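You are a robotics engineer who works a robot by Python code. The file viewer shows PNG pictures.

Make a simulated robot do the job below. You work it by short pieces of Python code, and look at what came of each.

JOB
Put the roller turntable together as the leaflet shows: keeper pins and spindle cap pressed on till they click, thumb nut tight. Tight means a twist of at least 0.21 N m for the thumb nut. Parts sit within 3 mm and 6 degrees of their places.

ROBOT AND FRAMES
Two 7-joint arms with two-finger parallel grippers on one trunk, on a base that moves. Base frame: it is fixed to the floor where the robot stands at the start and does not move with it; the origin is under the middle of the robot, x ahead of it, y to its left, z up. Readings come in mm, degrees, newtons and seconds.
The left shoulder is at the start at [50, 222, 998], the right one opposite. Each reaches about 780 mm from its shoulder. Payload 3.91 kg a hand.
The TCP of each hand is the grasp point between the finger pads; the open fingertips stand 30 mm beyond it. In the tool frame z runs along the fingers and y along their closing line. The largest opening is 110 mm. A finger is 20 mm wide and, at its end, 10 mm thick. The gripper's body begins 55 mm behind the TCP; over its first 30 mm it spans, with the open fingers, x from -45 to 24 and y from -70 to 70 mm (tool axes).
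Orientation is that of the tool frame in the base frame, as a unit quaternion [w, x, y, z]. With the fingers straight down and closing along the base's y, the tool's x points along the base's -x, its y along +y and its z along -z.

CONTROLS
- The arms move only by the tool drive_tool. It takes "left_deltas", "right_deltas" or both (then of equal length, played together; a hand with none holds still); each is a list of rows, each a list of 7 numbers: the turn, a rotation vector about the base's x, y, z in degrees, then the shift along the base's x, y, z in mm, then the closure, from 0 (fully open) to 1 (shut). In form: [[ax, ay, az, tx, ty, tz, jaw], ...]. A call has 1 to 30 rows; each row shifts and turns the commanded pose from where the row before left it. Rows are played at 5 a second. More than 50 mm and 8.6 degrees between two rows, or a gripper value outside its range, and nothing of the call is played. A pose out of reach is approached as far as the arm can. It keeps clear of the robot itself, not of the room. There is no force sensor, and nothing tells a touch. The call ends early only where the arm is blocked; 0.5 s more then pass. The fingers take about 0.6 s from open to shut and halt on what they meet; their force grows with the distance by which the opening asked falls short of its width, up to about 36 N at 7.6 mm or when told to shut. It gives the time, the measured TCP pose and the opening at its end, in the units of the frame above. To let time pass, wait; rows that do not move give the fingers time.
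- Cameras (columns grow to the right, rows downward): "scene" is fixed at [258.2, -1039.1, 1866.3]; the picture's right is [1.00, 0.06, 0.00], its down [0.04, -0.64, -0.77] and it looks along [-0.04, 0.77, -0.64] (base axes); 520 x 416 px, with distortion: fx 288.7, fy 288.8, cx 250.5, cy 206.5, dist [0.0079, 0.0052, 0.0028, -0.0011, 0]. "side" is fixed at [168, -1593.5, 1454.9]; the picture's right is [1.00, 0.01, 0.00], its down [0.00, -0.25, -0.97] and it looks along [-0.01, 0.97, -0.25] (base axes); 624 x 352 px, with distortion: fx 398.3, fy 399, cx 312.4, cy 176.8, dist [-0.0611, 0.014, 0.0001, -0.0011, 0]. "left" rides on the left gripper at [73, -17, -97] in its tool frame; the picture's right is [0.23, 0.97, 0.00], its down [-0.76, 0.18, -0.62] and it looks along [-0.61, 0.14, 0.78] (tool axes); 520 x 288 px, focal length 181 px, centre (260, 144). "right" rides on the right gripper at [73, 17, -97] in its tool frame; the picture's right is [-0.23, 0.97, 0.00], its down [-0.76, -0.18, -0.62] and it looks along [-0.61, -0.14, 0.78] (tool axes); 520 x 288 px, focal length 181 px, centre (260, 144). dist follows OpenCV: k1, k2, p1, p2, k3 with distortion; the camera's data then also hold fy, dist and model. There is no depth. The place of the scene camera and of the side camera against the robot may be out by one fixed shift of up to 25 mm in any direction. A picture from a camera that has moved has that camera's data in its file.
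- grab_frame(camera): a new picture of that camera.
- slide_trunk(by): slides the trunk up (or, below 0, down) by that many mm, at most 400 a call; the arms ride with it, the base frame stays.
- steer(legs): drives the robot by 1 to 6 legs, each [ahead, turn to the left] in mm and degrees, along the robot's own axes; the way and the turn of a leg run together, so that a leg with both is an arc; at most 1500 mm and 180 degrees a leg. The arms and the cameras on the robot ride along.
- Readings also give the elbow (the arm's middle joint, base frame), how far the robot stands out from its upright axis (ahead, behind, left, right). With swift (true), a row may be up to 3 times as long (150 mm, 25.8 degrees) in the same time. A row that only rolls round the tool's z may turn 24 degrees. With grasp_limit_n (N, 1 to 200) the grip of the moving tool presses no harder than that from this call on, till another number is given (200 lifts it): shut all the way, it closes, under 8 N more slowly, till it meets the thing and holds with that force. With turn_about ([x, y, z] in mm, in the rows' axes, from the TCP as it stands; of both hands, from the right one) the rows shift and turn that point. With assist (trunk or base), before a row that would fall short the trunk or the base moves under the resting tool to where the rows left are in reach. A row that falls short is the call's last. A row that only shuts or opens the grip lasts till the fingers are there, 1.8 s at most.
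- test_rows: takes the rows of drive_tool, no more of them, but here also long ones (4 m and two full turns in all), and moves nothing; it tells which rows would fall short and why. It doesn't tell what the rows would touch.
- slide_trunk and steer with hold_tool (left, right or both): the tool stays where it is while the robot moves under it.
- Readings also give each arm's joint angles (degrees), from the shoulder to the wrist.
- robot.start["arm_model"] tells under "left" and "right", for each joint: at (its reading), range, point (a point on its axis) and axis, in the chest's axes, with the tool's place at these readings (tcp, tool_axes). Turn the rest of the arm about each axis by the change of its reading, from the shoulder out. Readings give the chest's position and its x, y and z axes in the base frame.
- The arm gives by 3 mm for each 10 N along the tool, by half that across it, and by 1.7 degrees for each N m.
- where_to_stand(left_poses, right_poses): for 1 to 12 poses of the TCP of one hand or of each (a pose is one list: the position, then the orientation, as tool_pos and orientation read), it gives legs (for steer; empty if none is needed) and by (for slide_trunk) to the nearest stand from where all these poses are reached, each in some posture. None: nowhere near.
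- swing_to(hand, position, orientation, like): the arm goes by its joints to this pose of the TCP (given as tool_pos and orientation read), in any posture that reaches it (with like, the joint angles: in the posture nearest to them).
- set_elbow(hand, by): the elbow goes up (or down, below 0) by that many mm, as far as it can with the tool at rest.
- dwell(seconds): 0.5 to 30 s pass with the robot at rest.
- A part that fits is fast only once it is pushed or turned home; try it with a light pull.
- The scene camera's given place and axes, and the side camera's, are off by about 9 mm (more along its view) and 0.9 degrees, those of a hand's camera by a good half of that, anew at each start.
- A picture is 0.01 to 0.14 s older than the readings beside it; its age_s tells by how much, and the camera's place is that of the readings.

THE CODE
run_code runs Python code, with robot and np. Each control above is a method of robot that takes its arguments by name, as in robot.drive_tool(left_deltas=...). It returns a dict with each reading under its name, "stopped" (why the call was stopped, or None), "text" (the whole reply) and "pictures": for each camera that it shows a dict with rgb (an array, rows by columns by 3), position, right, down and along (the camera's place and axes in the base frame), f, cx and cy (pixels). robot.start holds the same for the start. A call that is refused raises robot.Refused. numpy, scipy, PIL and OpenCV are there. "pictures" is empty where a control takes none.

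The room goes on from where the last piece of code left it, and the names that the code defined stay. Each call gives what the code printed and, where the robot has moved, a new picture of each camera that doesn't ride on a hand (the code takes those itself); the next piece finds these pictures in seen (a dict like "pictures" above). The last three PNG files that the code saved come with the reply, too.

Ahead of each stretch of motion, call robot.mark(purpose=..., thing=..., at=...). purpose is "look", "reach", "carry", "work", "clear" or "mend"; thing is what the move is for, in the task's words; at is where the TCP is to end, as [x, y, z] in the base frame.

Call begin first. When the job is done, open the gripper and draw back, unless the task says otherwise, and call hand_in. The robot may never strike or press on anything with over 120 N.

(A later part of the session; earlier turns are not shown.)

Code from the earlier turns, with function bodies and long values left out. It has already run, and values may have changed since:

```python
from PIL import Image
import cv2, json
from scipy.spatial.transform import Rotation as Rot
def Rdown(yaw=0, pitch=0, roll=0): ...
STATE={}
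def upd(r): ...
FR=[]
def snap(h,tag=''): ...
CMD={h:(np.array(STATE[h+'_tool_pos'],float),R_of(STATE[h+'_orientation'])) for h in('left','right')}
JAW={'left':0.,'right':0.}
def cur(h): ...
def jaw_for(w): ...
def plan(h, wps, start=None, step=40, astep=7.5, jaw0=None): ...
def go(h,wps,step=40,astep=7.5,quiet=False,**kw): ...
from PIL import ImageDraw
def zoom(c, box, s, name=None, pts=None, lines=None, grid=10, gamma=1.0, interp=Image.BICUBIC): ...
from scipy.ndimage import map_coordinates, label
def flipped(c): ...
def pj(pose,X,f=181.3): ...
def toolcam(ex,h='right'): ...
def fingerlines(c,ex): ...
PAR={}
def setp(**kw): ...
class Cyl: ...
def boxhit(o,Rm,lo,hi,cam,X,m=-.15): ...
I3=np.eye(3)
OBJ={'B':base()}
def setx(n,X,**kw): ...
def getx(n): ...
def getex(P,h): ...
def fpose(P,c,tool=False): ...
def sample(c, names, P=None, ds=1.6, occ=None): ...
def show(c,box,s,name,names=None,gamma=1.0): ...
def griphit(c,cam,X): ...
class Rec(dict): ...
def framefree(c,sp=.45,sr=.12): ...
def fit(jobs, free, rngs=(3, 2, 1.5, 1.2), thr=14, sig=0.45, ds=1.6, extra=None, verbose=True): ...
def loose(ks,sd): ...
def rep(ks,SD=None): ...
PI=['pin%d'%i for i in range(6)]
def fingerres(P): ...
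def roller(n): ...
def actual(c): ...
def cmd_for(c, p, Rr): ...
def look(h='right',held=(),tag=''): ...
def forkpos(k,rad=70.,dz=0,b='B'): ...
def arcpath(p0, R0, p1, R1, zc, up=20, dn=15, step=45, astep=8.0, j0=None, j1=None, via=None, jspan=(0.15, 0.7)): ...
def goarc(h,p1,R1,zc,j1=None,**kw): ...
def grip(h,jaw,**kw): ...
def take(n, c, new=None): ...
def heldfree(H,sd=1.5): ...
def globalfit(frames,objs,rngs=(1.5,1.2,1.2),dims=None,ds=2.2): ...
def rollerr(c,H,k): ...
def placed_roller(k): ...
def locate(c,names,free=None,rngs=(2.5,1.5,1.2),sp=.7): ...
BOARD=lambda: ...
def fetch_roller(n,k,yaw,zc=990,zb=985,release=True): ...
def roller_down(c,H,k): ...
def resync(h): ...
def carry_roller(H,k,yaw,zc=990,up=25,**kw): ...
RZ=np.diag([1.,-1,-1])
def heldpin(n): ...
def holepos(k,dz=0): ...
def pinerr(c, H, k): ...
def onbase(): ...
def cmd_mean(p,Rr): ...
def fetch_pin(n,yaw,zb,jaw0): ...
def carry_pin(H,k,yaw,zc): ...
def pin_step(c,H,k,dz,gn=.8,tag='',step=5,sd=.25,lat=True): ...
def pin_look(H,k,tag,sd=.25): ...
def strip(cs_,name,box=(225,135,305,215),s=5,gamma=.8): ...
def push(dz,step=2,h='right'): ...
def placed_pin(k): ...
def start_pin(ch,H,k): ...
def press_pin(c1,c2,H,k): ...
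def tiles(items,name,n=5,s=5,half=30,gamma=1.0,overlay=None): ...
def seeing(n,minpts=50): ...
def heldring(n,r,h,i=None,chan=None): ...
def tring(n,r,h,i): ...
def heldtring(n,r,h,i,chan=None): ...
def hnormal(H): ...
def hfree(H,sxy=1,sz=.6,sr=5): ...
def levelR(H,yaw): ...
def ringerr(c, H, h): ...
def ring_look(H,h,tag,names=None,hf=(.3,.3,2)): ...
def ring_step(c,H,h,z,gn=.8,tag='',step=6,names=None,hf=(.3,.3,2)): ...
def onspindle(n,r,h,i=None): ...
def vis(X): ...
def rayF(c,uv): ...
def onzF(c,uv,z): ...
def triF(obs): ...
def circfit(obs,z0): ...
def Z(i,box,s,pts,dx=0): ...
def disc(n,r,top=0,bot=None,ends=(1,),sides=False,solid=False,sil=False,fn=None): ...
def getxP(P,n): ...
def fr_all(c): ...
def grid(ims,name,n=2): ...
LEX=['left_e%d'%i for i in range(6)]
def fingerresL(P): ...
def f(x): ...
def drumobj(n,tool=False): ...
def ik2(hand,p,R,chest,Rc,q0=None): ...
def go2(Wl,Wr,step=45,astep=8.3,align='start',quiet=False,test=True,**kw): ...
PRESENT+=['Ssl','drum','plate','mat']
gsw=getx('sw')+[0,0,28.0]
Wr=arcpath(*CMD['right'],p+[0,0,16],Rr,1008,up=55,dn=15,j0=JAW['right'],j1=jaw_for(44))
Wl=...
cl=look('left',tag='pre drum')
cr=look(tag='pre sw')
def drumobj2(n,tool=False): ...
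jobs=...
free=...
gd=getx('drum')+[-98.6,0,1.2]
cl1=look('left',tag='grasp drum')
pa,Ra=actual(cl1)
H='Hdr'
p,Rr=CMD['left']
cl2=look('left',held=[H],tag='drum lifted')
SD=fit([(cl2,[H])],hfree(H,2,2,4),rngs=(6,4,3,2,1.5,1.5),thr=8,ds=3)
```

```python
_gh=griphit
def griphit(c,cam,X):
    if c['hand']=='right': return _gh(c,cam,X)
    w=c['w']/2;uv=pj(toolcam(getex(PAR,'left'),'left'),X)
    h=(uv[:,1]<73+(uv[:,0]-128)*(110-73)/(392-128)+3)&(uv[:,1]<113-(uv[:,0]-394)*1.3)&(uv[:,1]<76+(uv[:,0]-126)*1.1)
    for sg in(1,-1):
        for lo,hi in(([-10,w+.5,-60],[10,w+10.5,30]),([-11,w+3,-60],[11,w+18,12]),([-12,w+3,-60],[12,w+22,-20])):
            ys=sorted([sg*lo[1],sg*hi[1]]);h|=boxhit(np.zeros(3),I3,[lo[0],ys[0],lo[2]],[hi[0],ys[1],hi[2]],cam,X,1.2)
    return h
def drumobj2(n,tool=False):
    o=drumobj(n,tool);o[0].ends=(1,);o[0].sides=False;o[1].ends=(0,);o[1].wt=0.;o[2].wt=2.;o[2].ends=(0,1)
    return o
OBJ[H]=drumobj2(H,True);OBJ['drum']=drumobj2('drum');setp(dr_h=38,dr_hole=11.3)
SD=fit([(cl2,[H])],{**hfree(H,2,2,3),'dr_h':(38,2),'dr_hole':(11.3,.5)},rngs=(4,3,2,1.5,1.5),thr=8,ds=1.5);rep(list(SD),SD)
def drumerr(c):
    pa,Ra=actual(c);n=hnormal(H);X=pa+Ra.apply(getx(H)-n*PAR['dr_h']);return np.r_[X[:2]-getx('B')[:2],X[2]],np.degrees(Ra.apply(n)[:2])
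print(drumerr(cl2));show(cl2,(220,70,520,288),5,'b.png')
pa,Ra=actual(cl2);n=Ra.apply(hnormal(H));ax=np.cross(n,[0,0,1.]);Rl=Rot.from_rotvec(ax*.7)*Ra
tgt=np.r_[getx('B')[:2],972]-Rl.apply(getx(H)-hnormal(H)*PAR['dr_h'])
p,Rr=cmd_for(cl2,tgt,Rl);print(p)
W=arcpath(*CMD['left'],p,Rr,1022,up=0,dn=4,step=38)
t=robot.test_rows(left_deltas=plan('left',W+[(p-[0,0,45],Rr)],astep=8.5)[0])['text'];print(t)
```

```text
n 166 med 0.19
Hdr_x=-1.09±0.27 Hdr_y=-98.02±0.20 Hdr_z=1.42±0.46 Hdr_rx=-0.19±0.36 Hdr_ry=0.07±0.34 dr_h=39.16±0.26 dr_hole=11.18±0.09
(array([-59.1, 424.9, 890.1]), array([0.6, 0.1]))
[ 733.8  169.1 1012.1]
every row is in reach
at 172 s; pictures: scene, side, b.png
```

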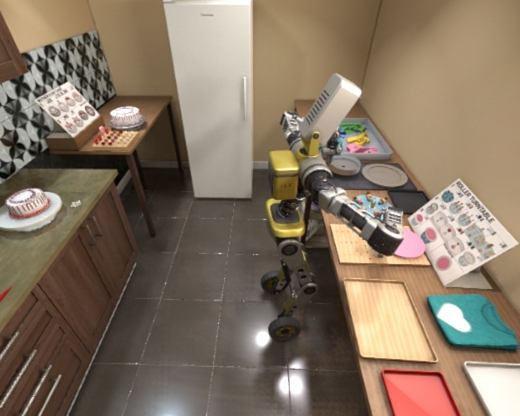

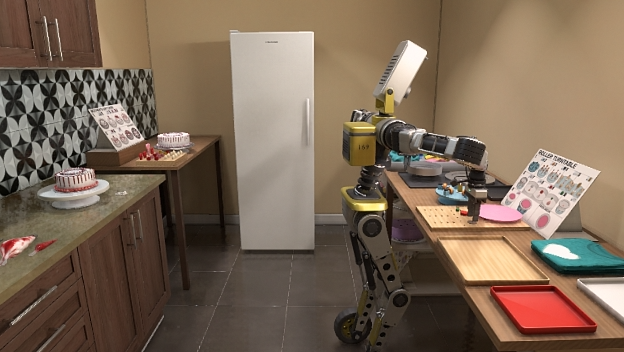

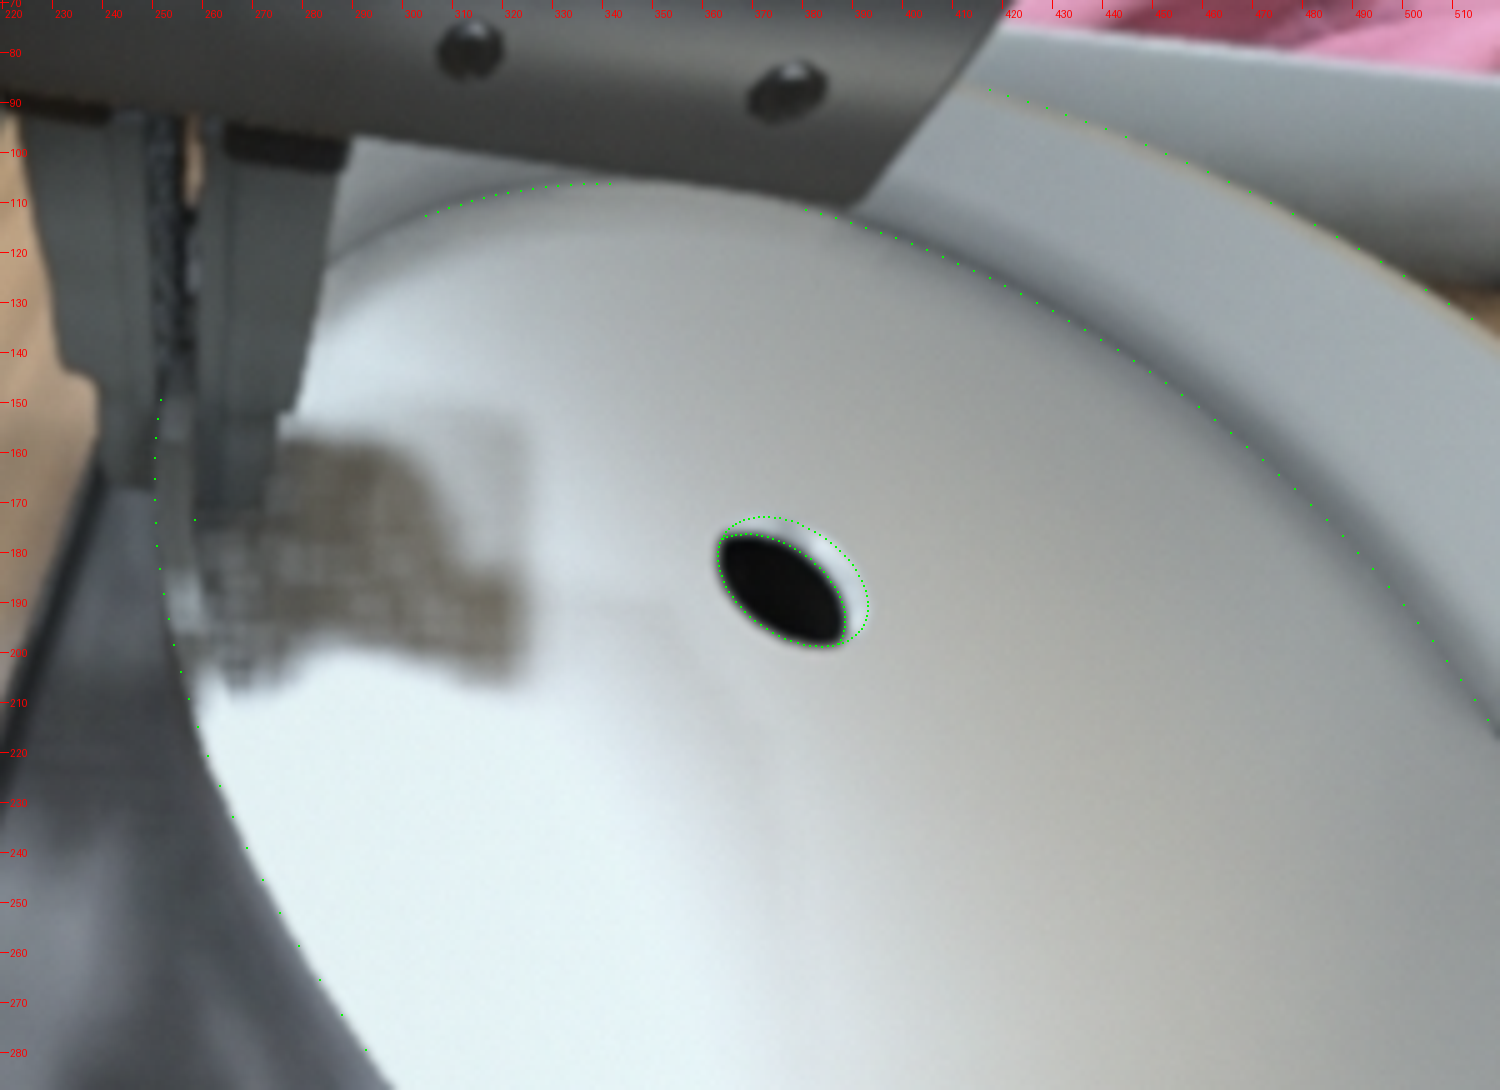

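```python
go('left',W,astep=8.5)
cl3=look('left',held=[H],tag='drum hover')
print(drumerr(cl3))
show(cl3,(100,70,520,288),3.7,'a.png');zoom(cl3,(345,160,415,220),10,'b.png')
```

```text
t=175.8 left pos [ 733.2  169.2 1013.4] err [-0.6  0.1  1.3] rot err [-0.13, 0.46, 0.37] w=4.4 q=[ 108.4   19.3 -107.5  116.6  -79.4   72.5   -5.2]
(array([ -0.6,   0.5, 972.7]), array([-0.2,  0.1]))
at 176 s; pictures: scene, side, a.png, b.png
```

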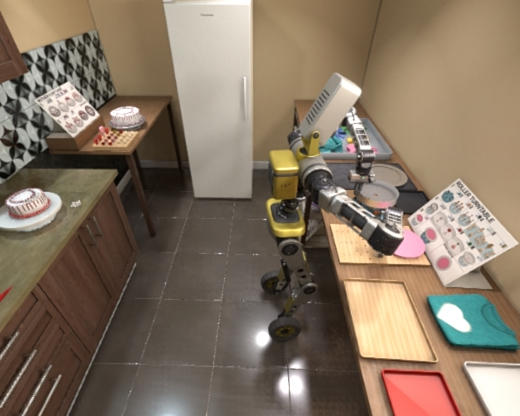

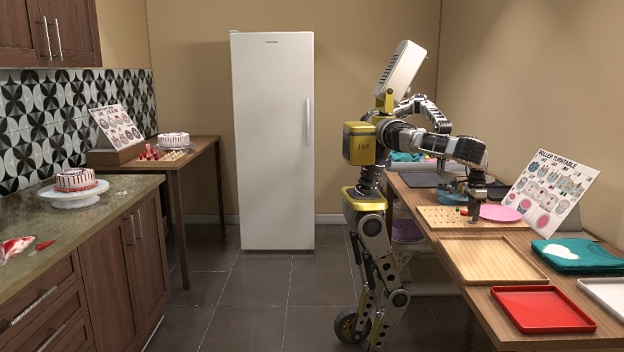

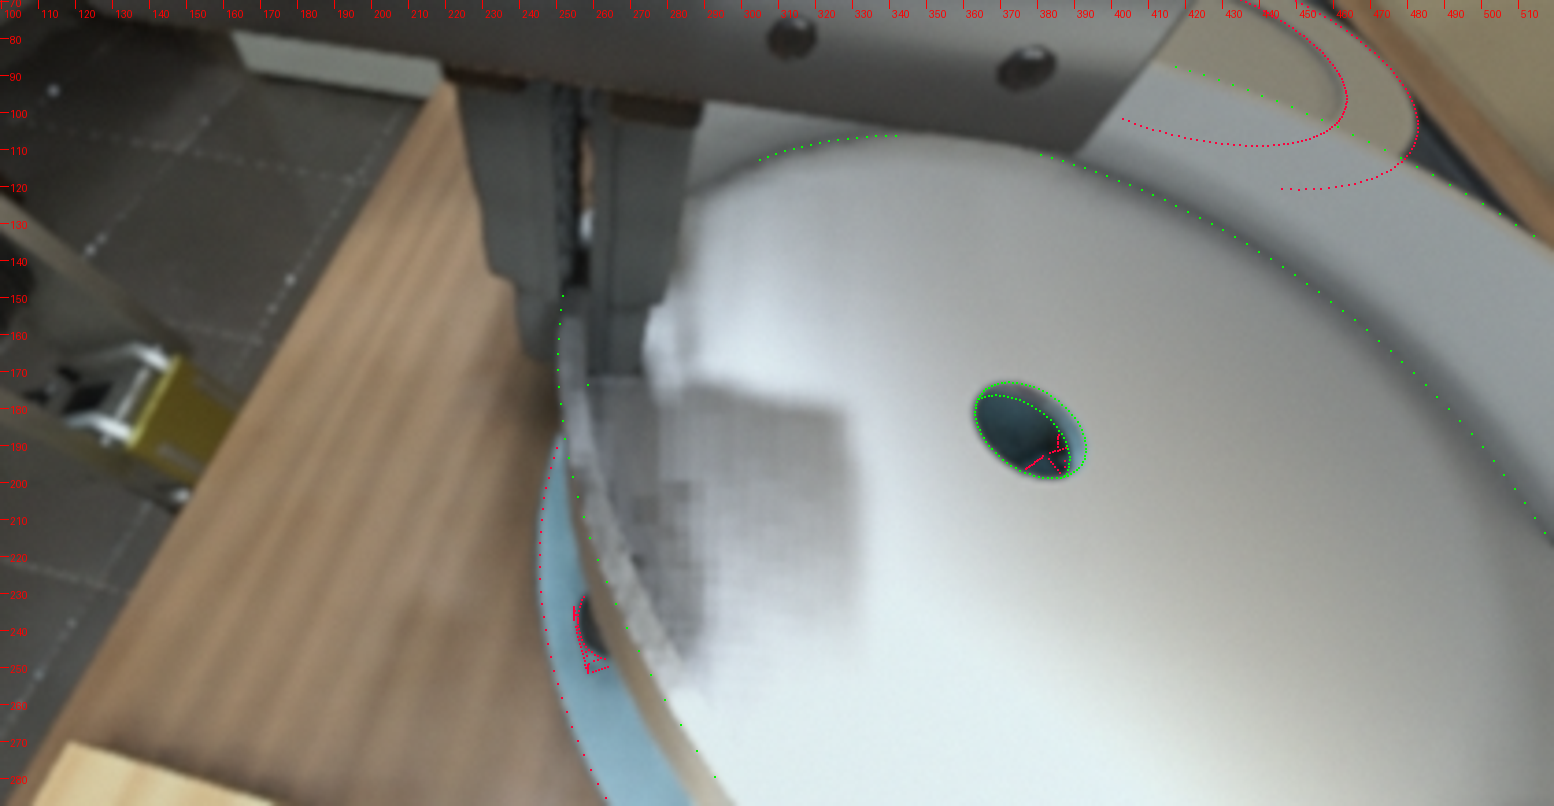

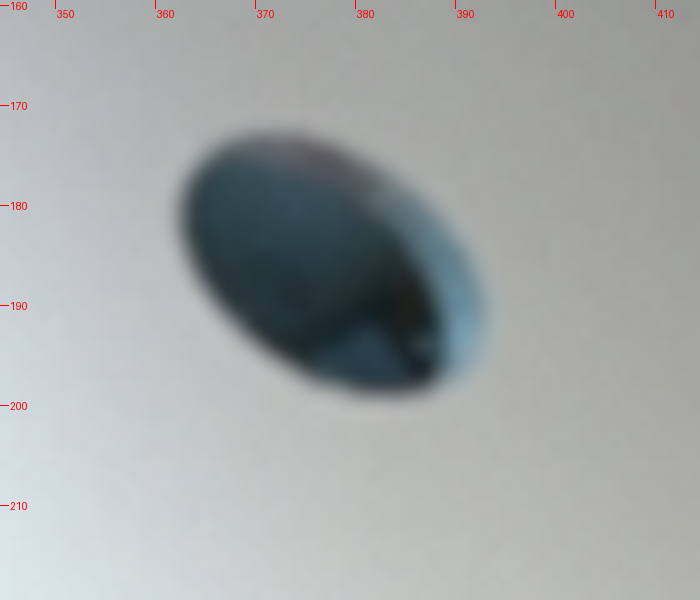

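```python
d,_=drumerr(cl3);p,Rr=CMD['left']
go('left',[(p+[-d[0]*.5,-d[1]*.5,941.5-d[2]],Rr,None,8)])
cl4=look('left',held=[H],tag='drum low')
SD=fit([(cl4,['B','Ssl','K3',H])],{**framefree(cl4,.8,.15),**hfree(H,.3,.3,.3)},rngs=(2.5,2,1.5,1.2),thr=8,ds=1.0);rep(list(SD),SD)
print(drumerr(cl4))
grid([show(cl4,(350,145,420,210),11,None),zoom(cl4,(350,145,420,210),11)],'b.png');show(cl4,(200,120,420,288),5,'a.png')
```

```text
t=177.0 left pos [733.2 169.  980.6] err [-0.9  0.1 -0.3] rot err [0.04, -0.03, 0.21] w=4.4 q=[ 105.1   18.1 -110.7  116.6  -84.6   69.7   -3.3]
n 278 med 0.26
f114_0=0.12±0.18 f114_1=-0.67±0.29 f114_2=-0.23±0.40 f114_3=-0.02±0.14 f114_4=-0.01±0.14 f114_5=-0.03±0.13 Hdr_x=-1.11±0.15 Hdr_y=-97.91±0.12 Hdr_z=1.68±0.22 Hdr_rx=-0.15±0.19 Hdr_ry=0.03±0.19
(array([ -0.1,  -0.6, 941.1]), array([-0.7, -0. ]))
at 177 s; pictures: scene, side, b.png, a.png
```

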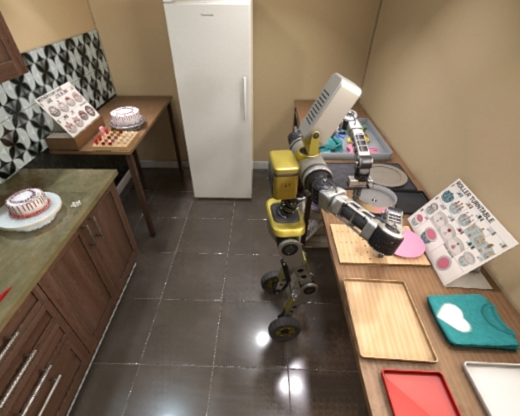

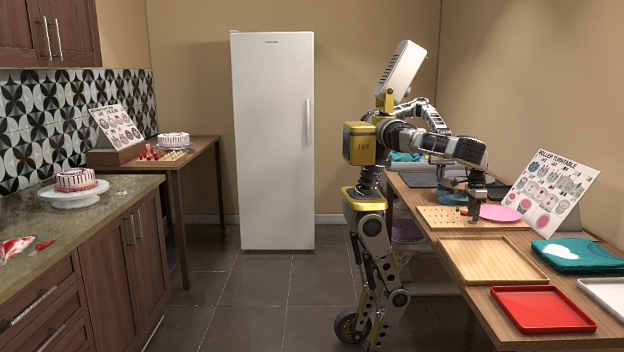

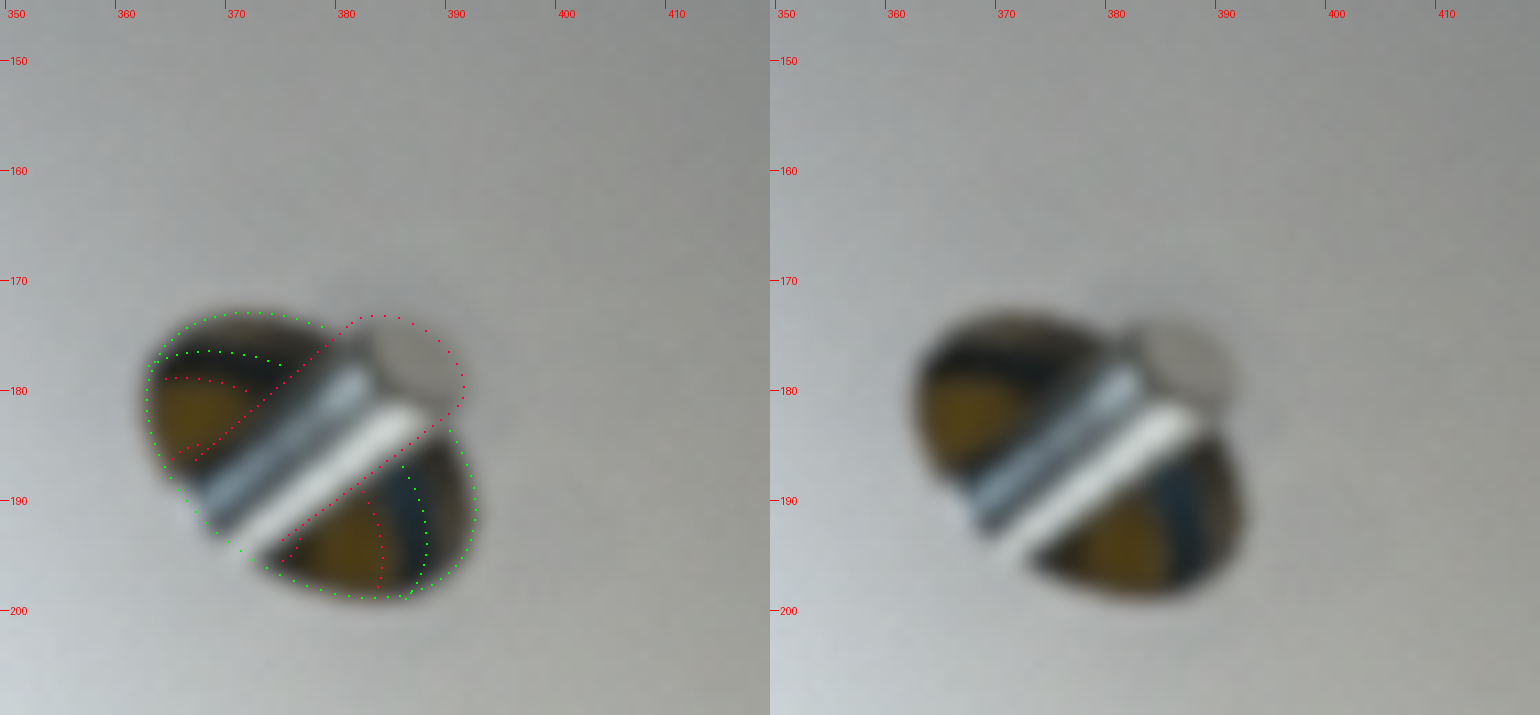

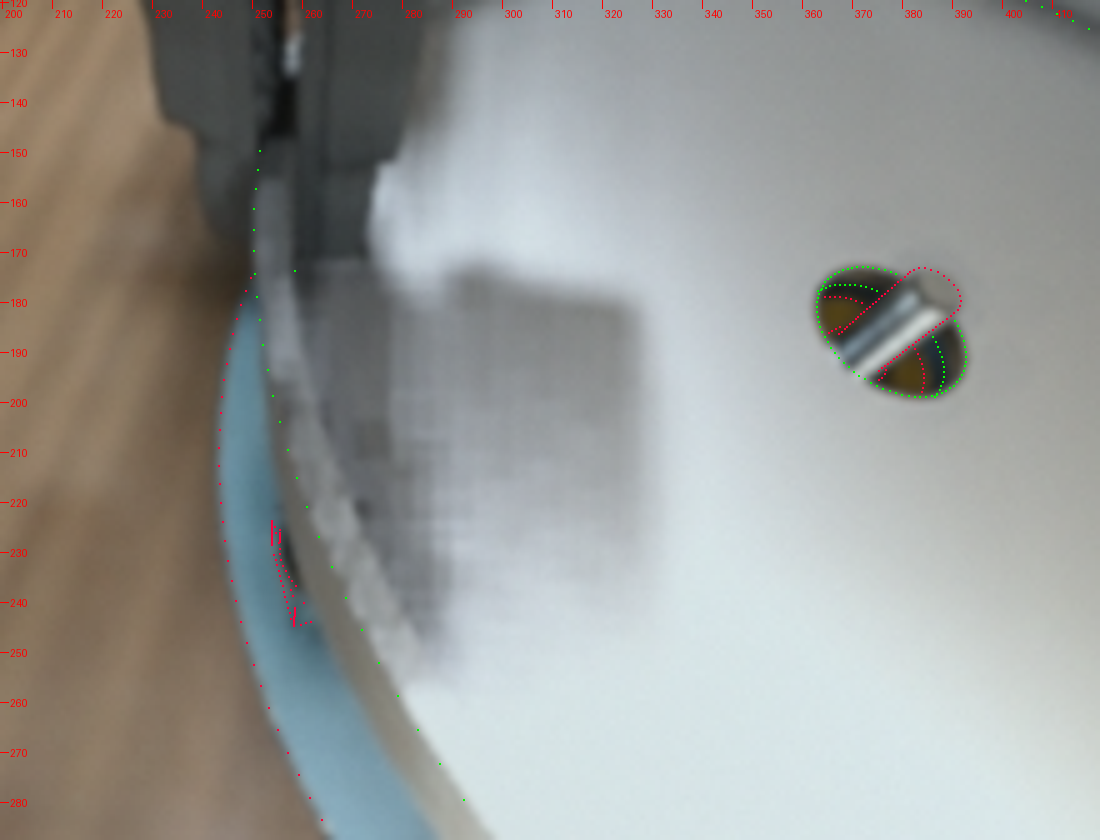

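```python
p,Rr=CMD['left']
go('left',[(p+[.45,.3,-1.5],Rr,None,3),(p+[.45,.3,-11.3],Rr,None,2.5)])
cl5=look('left',held=[H],tag='drum down')
SD=fit([(cl5,['B','Ssl','K3',H])],{**framefree(cl5,.8,.15),**hfree(H,.3,.3,.3)},rngs=(2.5,2,1.5,1.2),thr=8,ds=1.0);rep(list(SD),SD)
print(drumerr(cl5))
grid([show(cl5,(350,145,420,210),11,None),zoom(cl5,(350,145,420,210),11)],'b.png')
```

```text
t=178.3 left pos [734.1 168.7 972.4] err [-0.4 -0.5  2.8] rot err [0.03, -0.84, 0.37] w=4.4 q=[ 104.3   17.6 -111.6  116.6  -86.8   68.9   -2.1]
n 281 med 0.28
f115_0=-0.51±0.16 f115_1=-0.49±0.27 f115_2=-0.35±0.32 f115_3=-0.01±0.14 f115_4=0.02±0.14 f115_5=-0.04±0.13 Hdr_x=-1.17±0.15 Hdr_y=-97.91±0.12 Hdr_z=1.76±0.21 Hdr_rx=0.05±0.19 Hdr_ry=-0.09±0.20
(array([  1. ,  -0.7, 934.2]), array([-1.7, -0.2]))
at 178 s; pictures: scene, side, b.png
```

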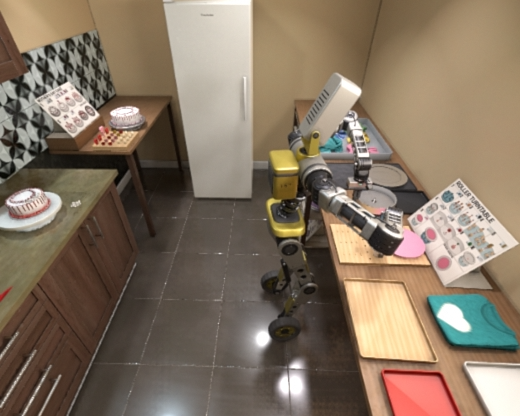

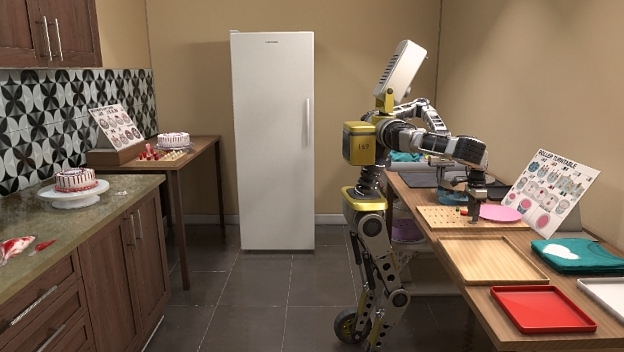

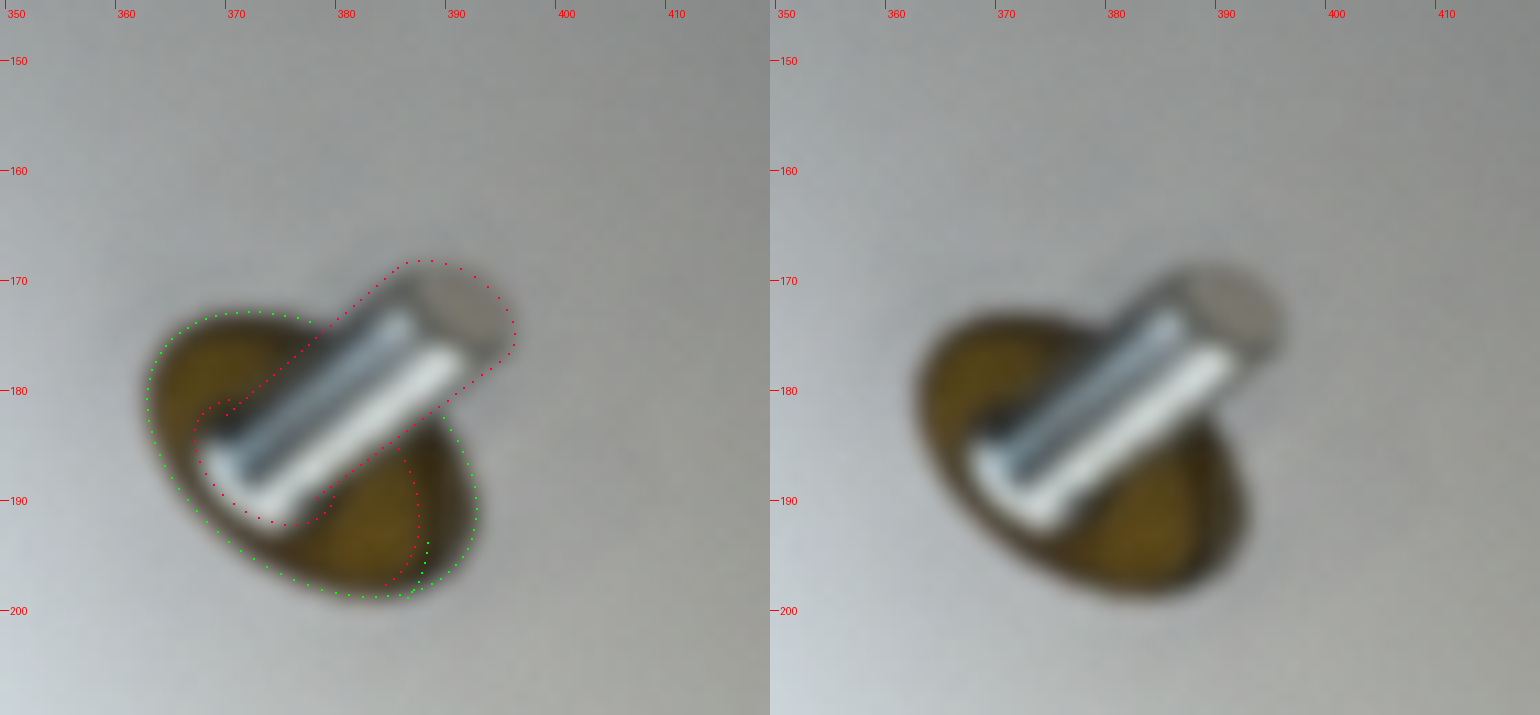

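```python
def plane_view(c,z,cen,half=16,s=22,fn=None):
    g=(np.arange(int(2*half*s))+.5)/s-half;U,V=np.meshgrid(g,g)
    X=np.stack([cen[0]-V,cen[1]-U,np.full_like(U,z)],-1).reshape(-1,3);uv=pj(fpose(PAR,c),X)
    im=flipped(c);out=np.stack([map_coordinates(im[...,k],[uv[:,1],uv[:,0]],order=3) for k in range(3)],-1).reshape(*U.shape,3)
    return np.clip(out,0,255)
def ringed(arr,rs,half=16,s=22,gamma=.6,cs=None):
    im=Image.fromarray((255*(arr/255)**gamma).astype(np.uint8));d=ImageDraw.Draw(im)
    for k,r in enumerate(rs):
        ox,oy=(cs[k] if cs else (0,0));cx,cy=(half-oy)*s,(half-ox)*s
        d.ellipse([cx-r*s,cy-r*s,cx+r*s,cy+r*s],outline=(255,0,0))
    return im
B=getx('B');d5,_=drumerr(cl5)
grid([ringed(plane_view(cl4,936.1,B),[10.85,5.1]),ringed(plane_view(cl5,936.1,B),[10.85,5.1]),ringed(plane_view(cl5,d5[2]+6.1,B),[11.2],cs=[d5[:2]]),ringed(plane_view(cl5,959.1,B),[3.9])],'a.png')
```

```text
at 178 s; pictures: a.png
```

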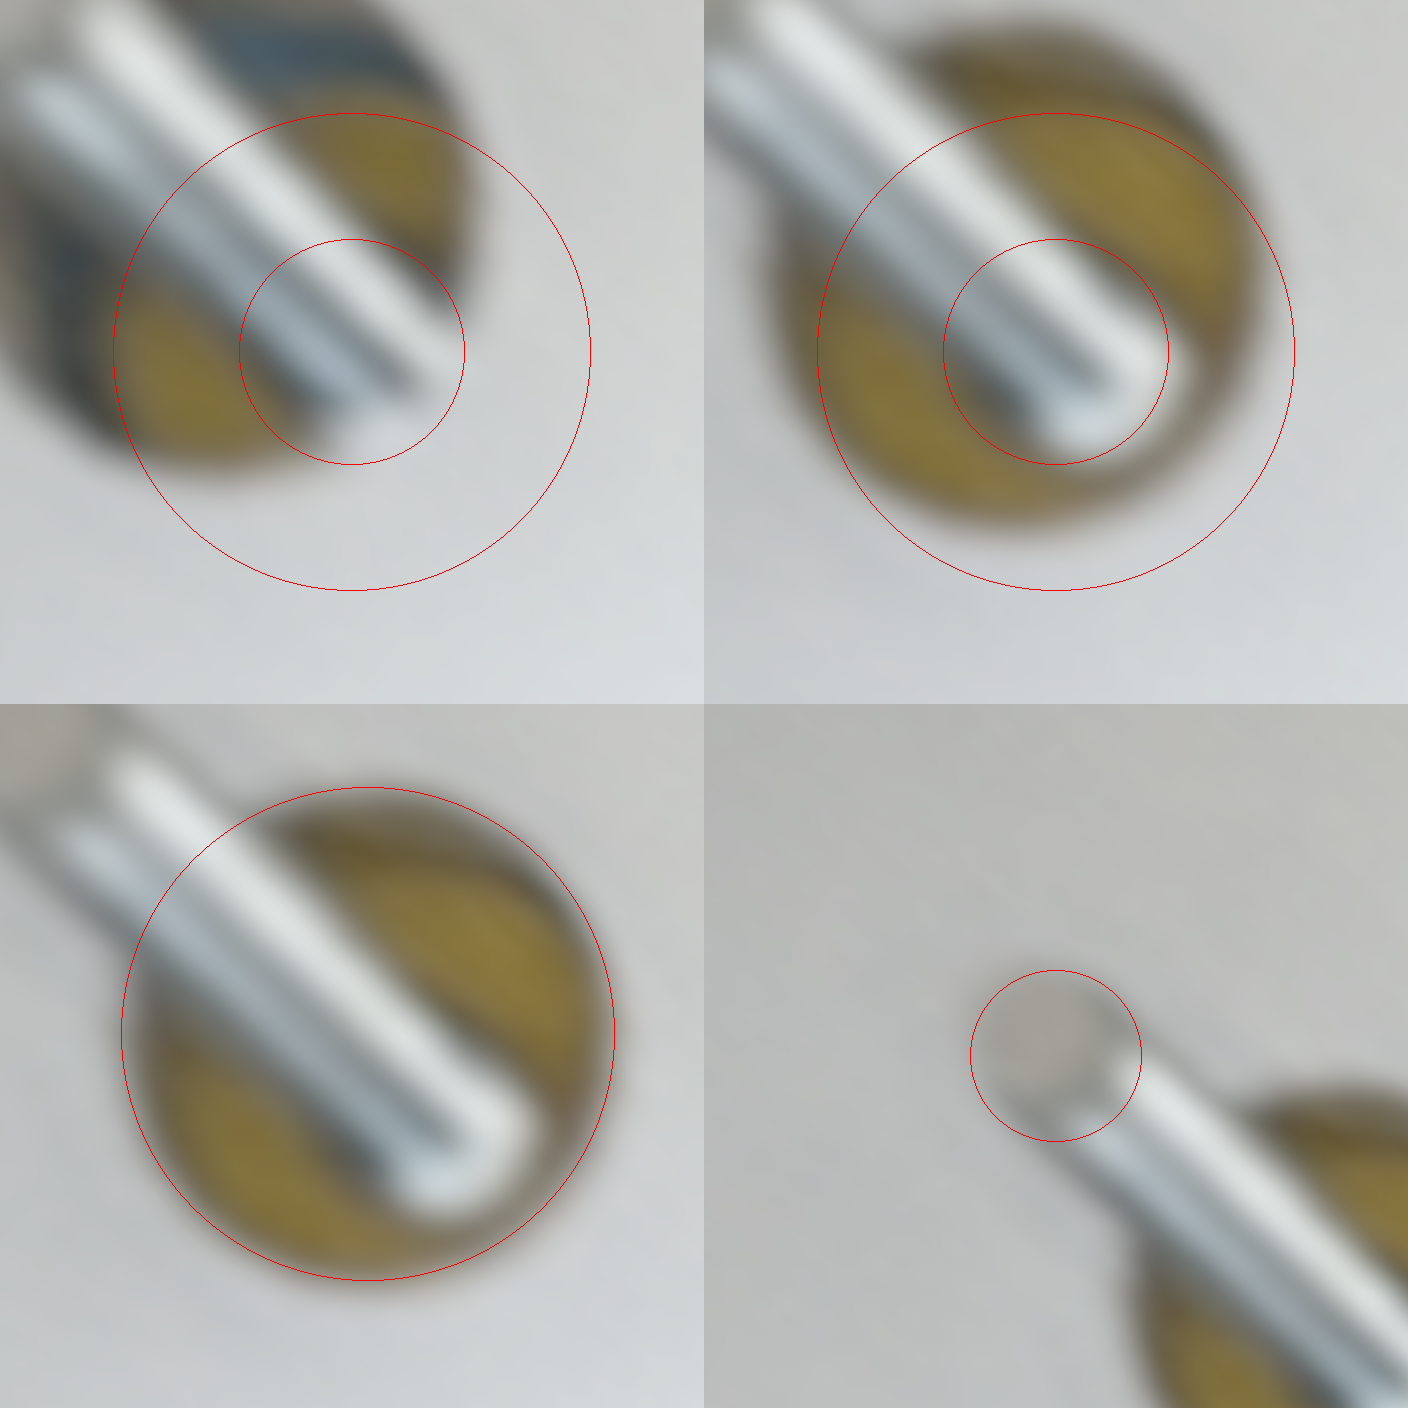

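```python
robot.mark(purpose='mend',thing='drum',at=[733.5,169.3,970])
p,Rr=CMD['left']
go('left',[(p+[-.4,.5,3.0],Rr,None,3.5),(p+[-.6,.7,2.0],Rr,None,3),(p+[-.6,.7,0],Rr,None,1.1)])
def drum_look(tag):
    c=look('left',held=[H],tag=tag)
    SD=fit([(c,['B','Ssl','K3',H])],{**framefree(c,.8,.15),**hfree(H,.3,.3,.3)},rngs=(2.5,2,1.5,1.2),thr=8,ds=1.0)
    print(drumerr(c),'act-cmd',actual(c)[0]-c['cmd'][0]);return c
cl6=drum_look('drum eased')
grid([zoom(cl5,(350,145,420,210),11),zoom(cl6,(350,145,420,210),11)],'b.png')
```

```text
t=179.4 left pos [734.5 169.1 971.4] err [ 0.6 -0.8  1.8] rot err [0.04, -0.84, 0.21] w=4.4 q=[ 104.3   17.9 -111.6  116.9  -86.9   68.8   -2.2]
n 292 med 0.3
(array([  0.7,   0.1, 933.7]), array([-1.8, -0.2])) act-cmd [-0.1 -0.5  2.3]
at 179 s; pictures: scene, side, b.png
```

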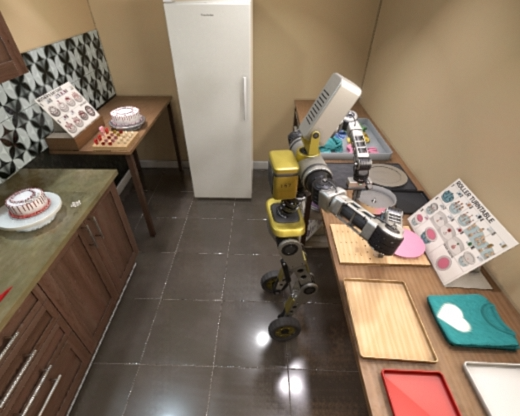

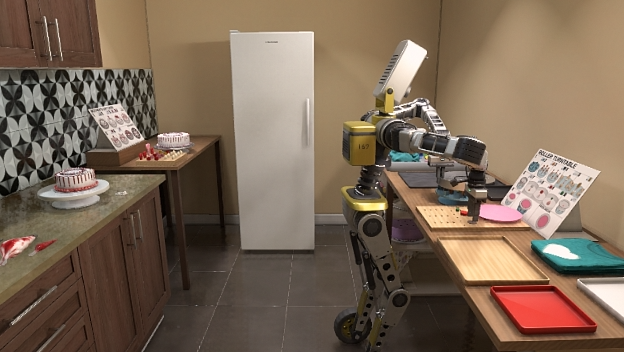

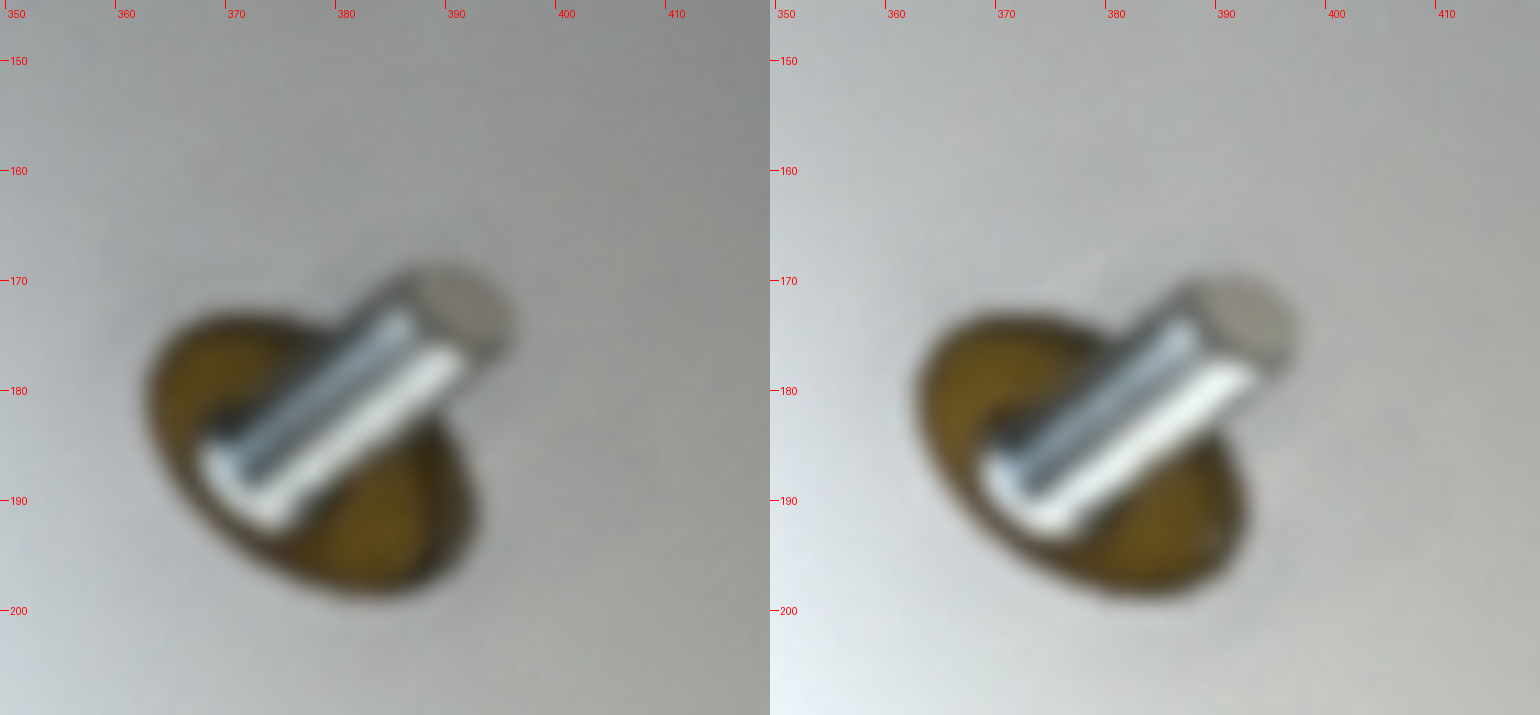

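```python
robot.mark(purpose='clear',thing='drum',at=[734,169,1030])
grip('left',jaw_for(16))
cl7=look('left',tag='drum released')
for j in range(6): PAR['f%d_%d'%(cl7['id'],j)]=0.
setx('drum',[B[0],B[1],930.5+39.2+1],rx=0,ry=0);cl7['objs']=cl7['objs']+['drum']
SD=fit([(cl7,['B','Ssl','K3','drum'])],{**framefree(cl7,.7,.15),**loose(['drum_x','drum_y'],1.5),'drum_z':(971,3),'drum_rx':(0,2),'drum_ry':(0,2)},rngs=(4,3,2.5,2,1.5,1.2),thr=8,ds=1.0);rep(list(SD),SD)
grid([zoom(cl6,(350,145,420,210),11),zoom(cl7,(350,145,420,210),11)],'b.png');show(cl7,(220,70,520,288),5,'a.png')
```

```text
t=180.2 left pos [735.4 169.2 971.1] err [ 1.5 -0.7  1.5] rot err [-0.12, -0.03, 0.13] w=16.3 q=[ 103.8   17.9 -111.5  116.   -85.9   69.    -3.3]
n 281 med 0.21
f117_0=-1.38±0.15 f117_1=-0.24±0.26 f117_2=-0.19±0.30 f117_3=-0.06±0.14 f117_4=0.09±0.13 f117_5=-0.05±0.13 drum_x=831.46±0.24 drum_y=168.25±0.30 drum_z=972.40±0.37 drum_rx=3.24±0.37 drum_ry=-2.46±0.39
at 180 s; pictures: scene, side, b.png, a.png
```

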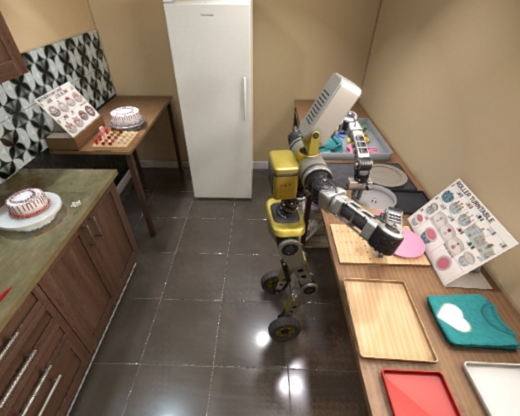

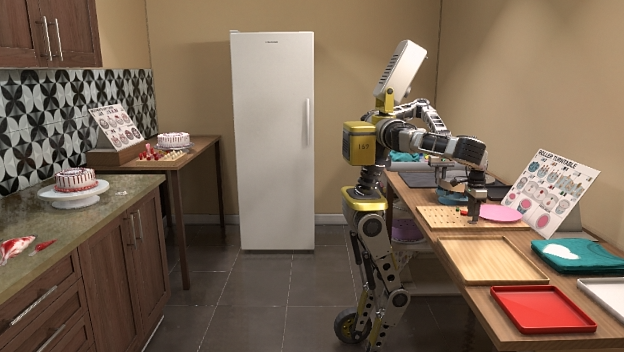

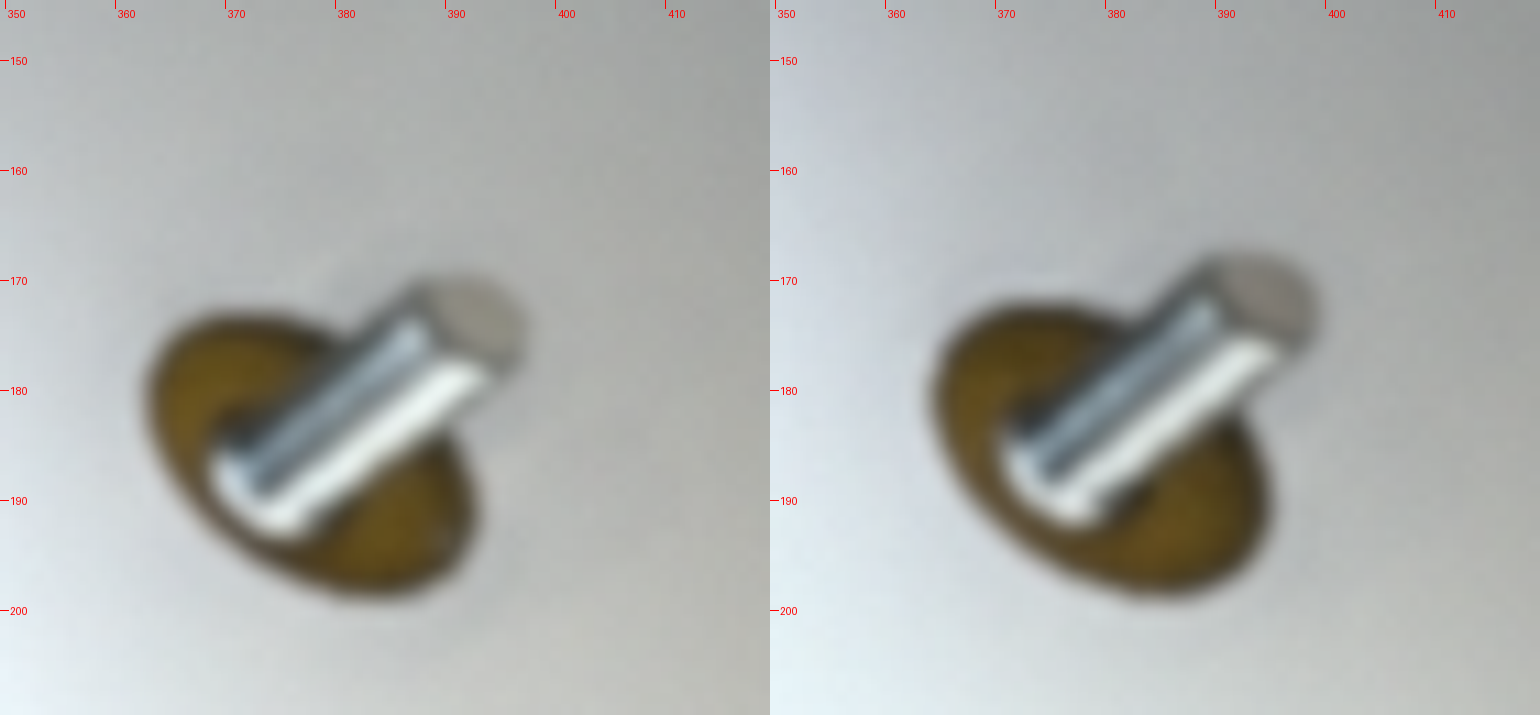

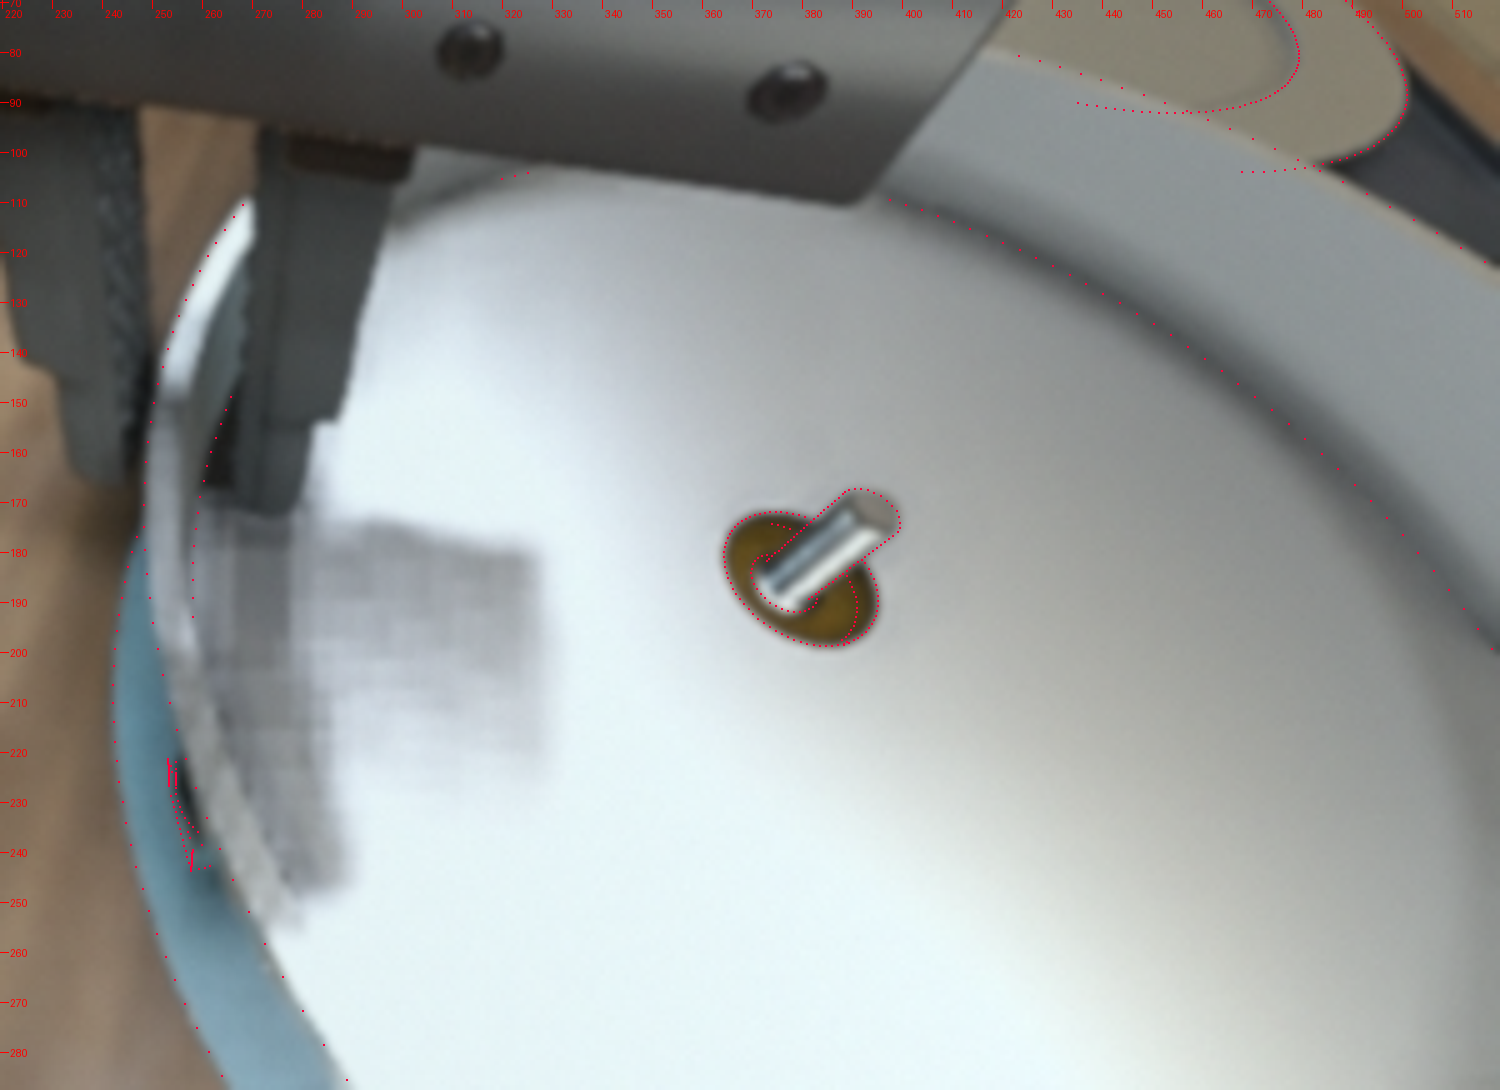

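```python
c=cl7
zoom(c,(0,0,520,288),2.4,'a.png',grid=50)
s=snap('scene');print(s.keys())
zoom(s,(330,100,470,220),8,'b.png',grid=10)
zoom(cr,(0,0,520,288),2.4,'c.png',grid=50)
```

```text
dict_keys(['position', 'right', 'down', 'along', 'f', 'cx', 'cy', 'fy', 'dist', 'model', 'age_s', 'rgb', 'hand', 'tag', 'id'])
at 180 s; pictures: a.png, b.png, c.png
```

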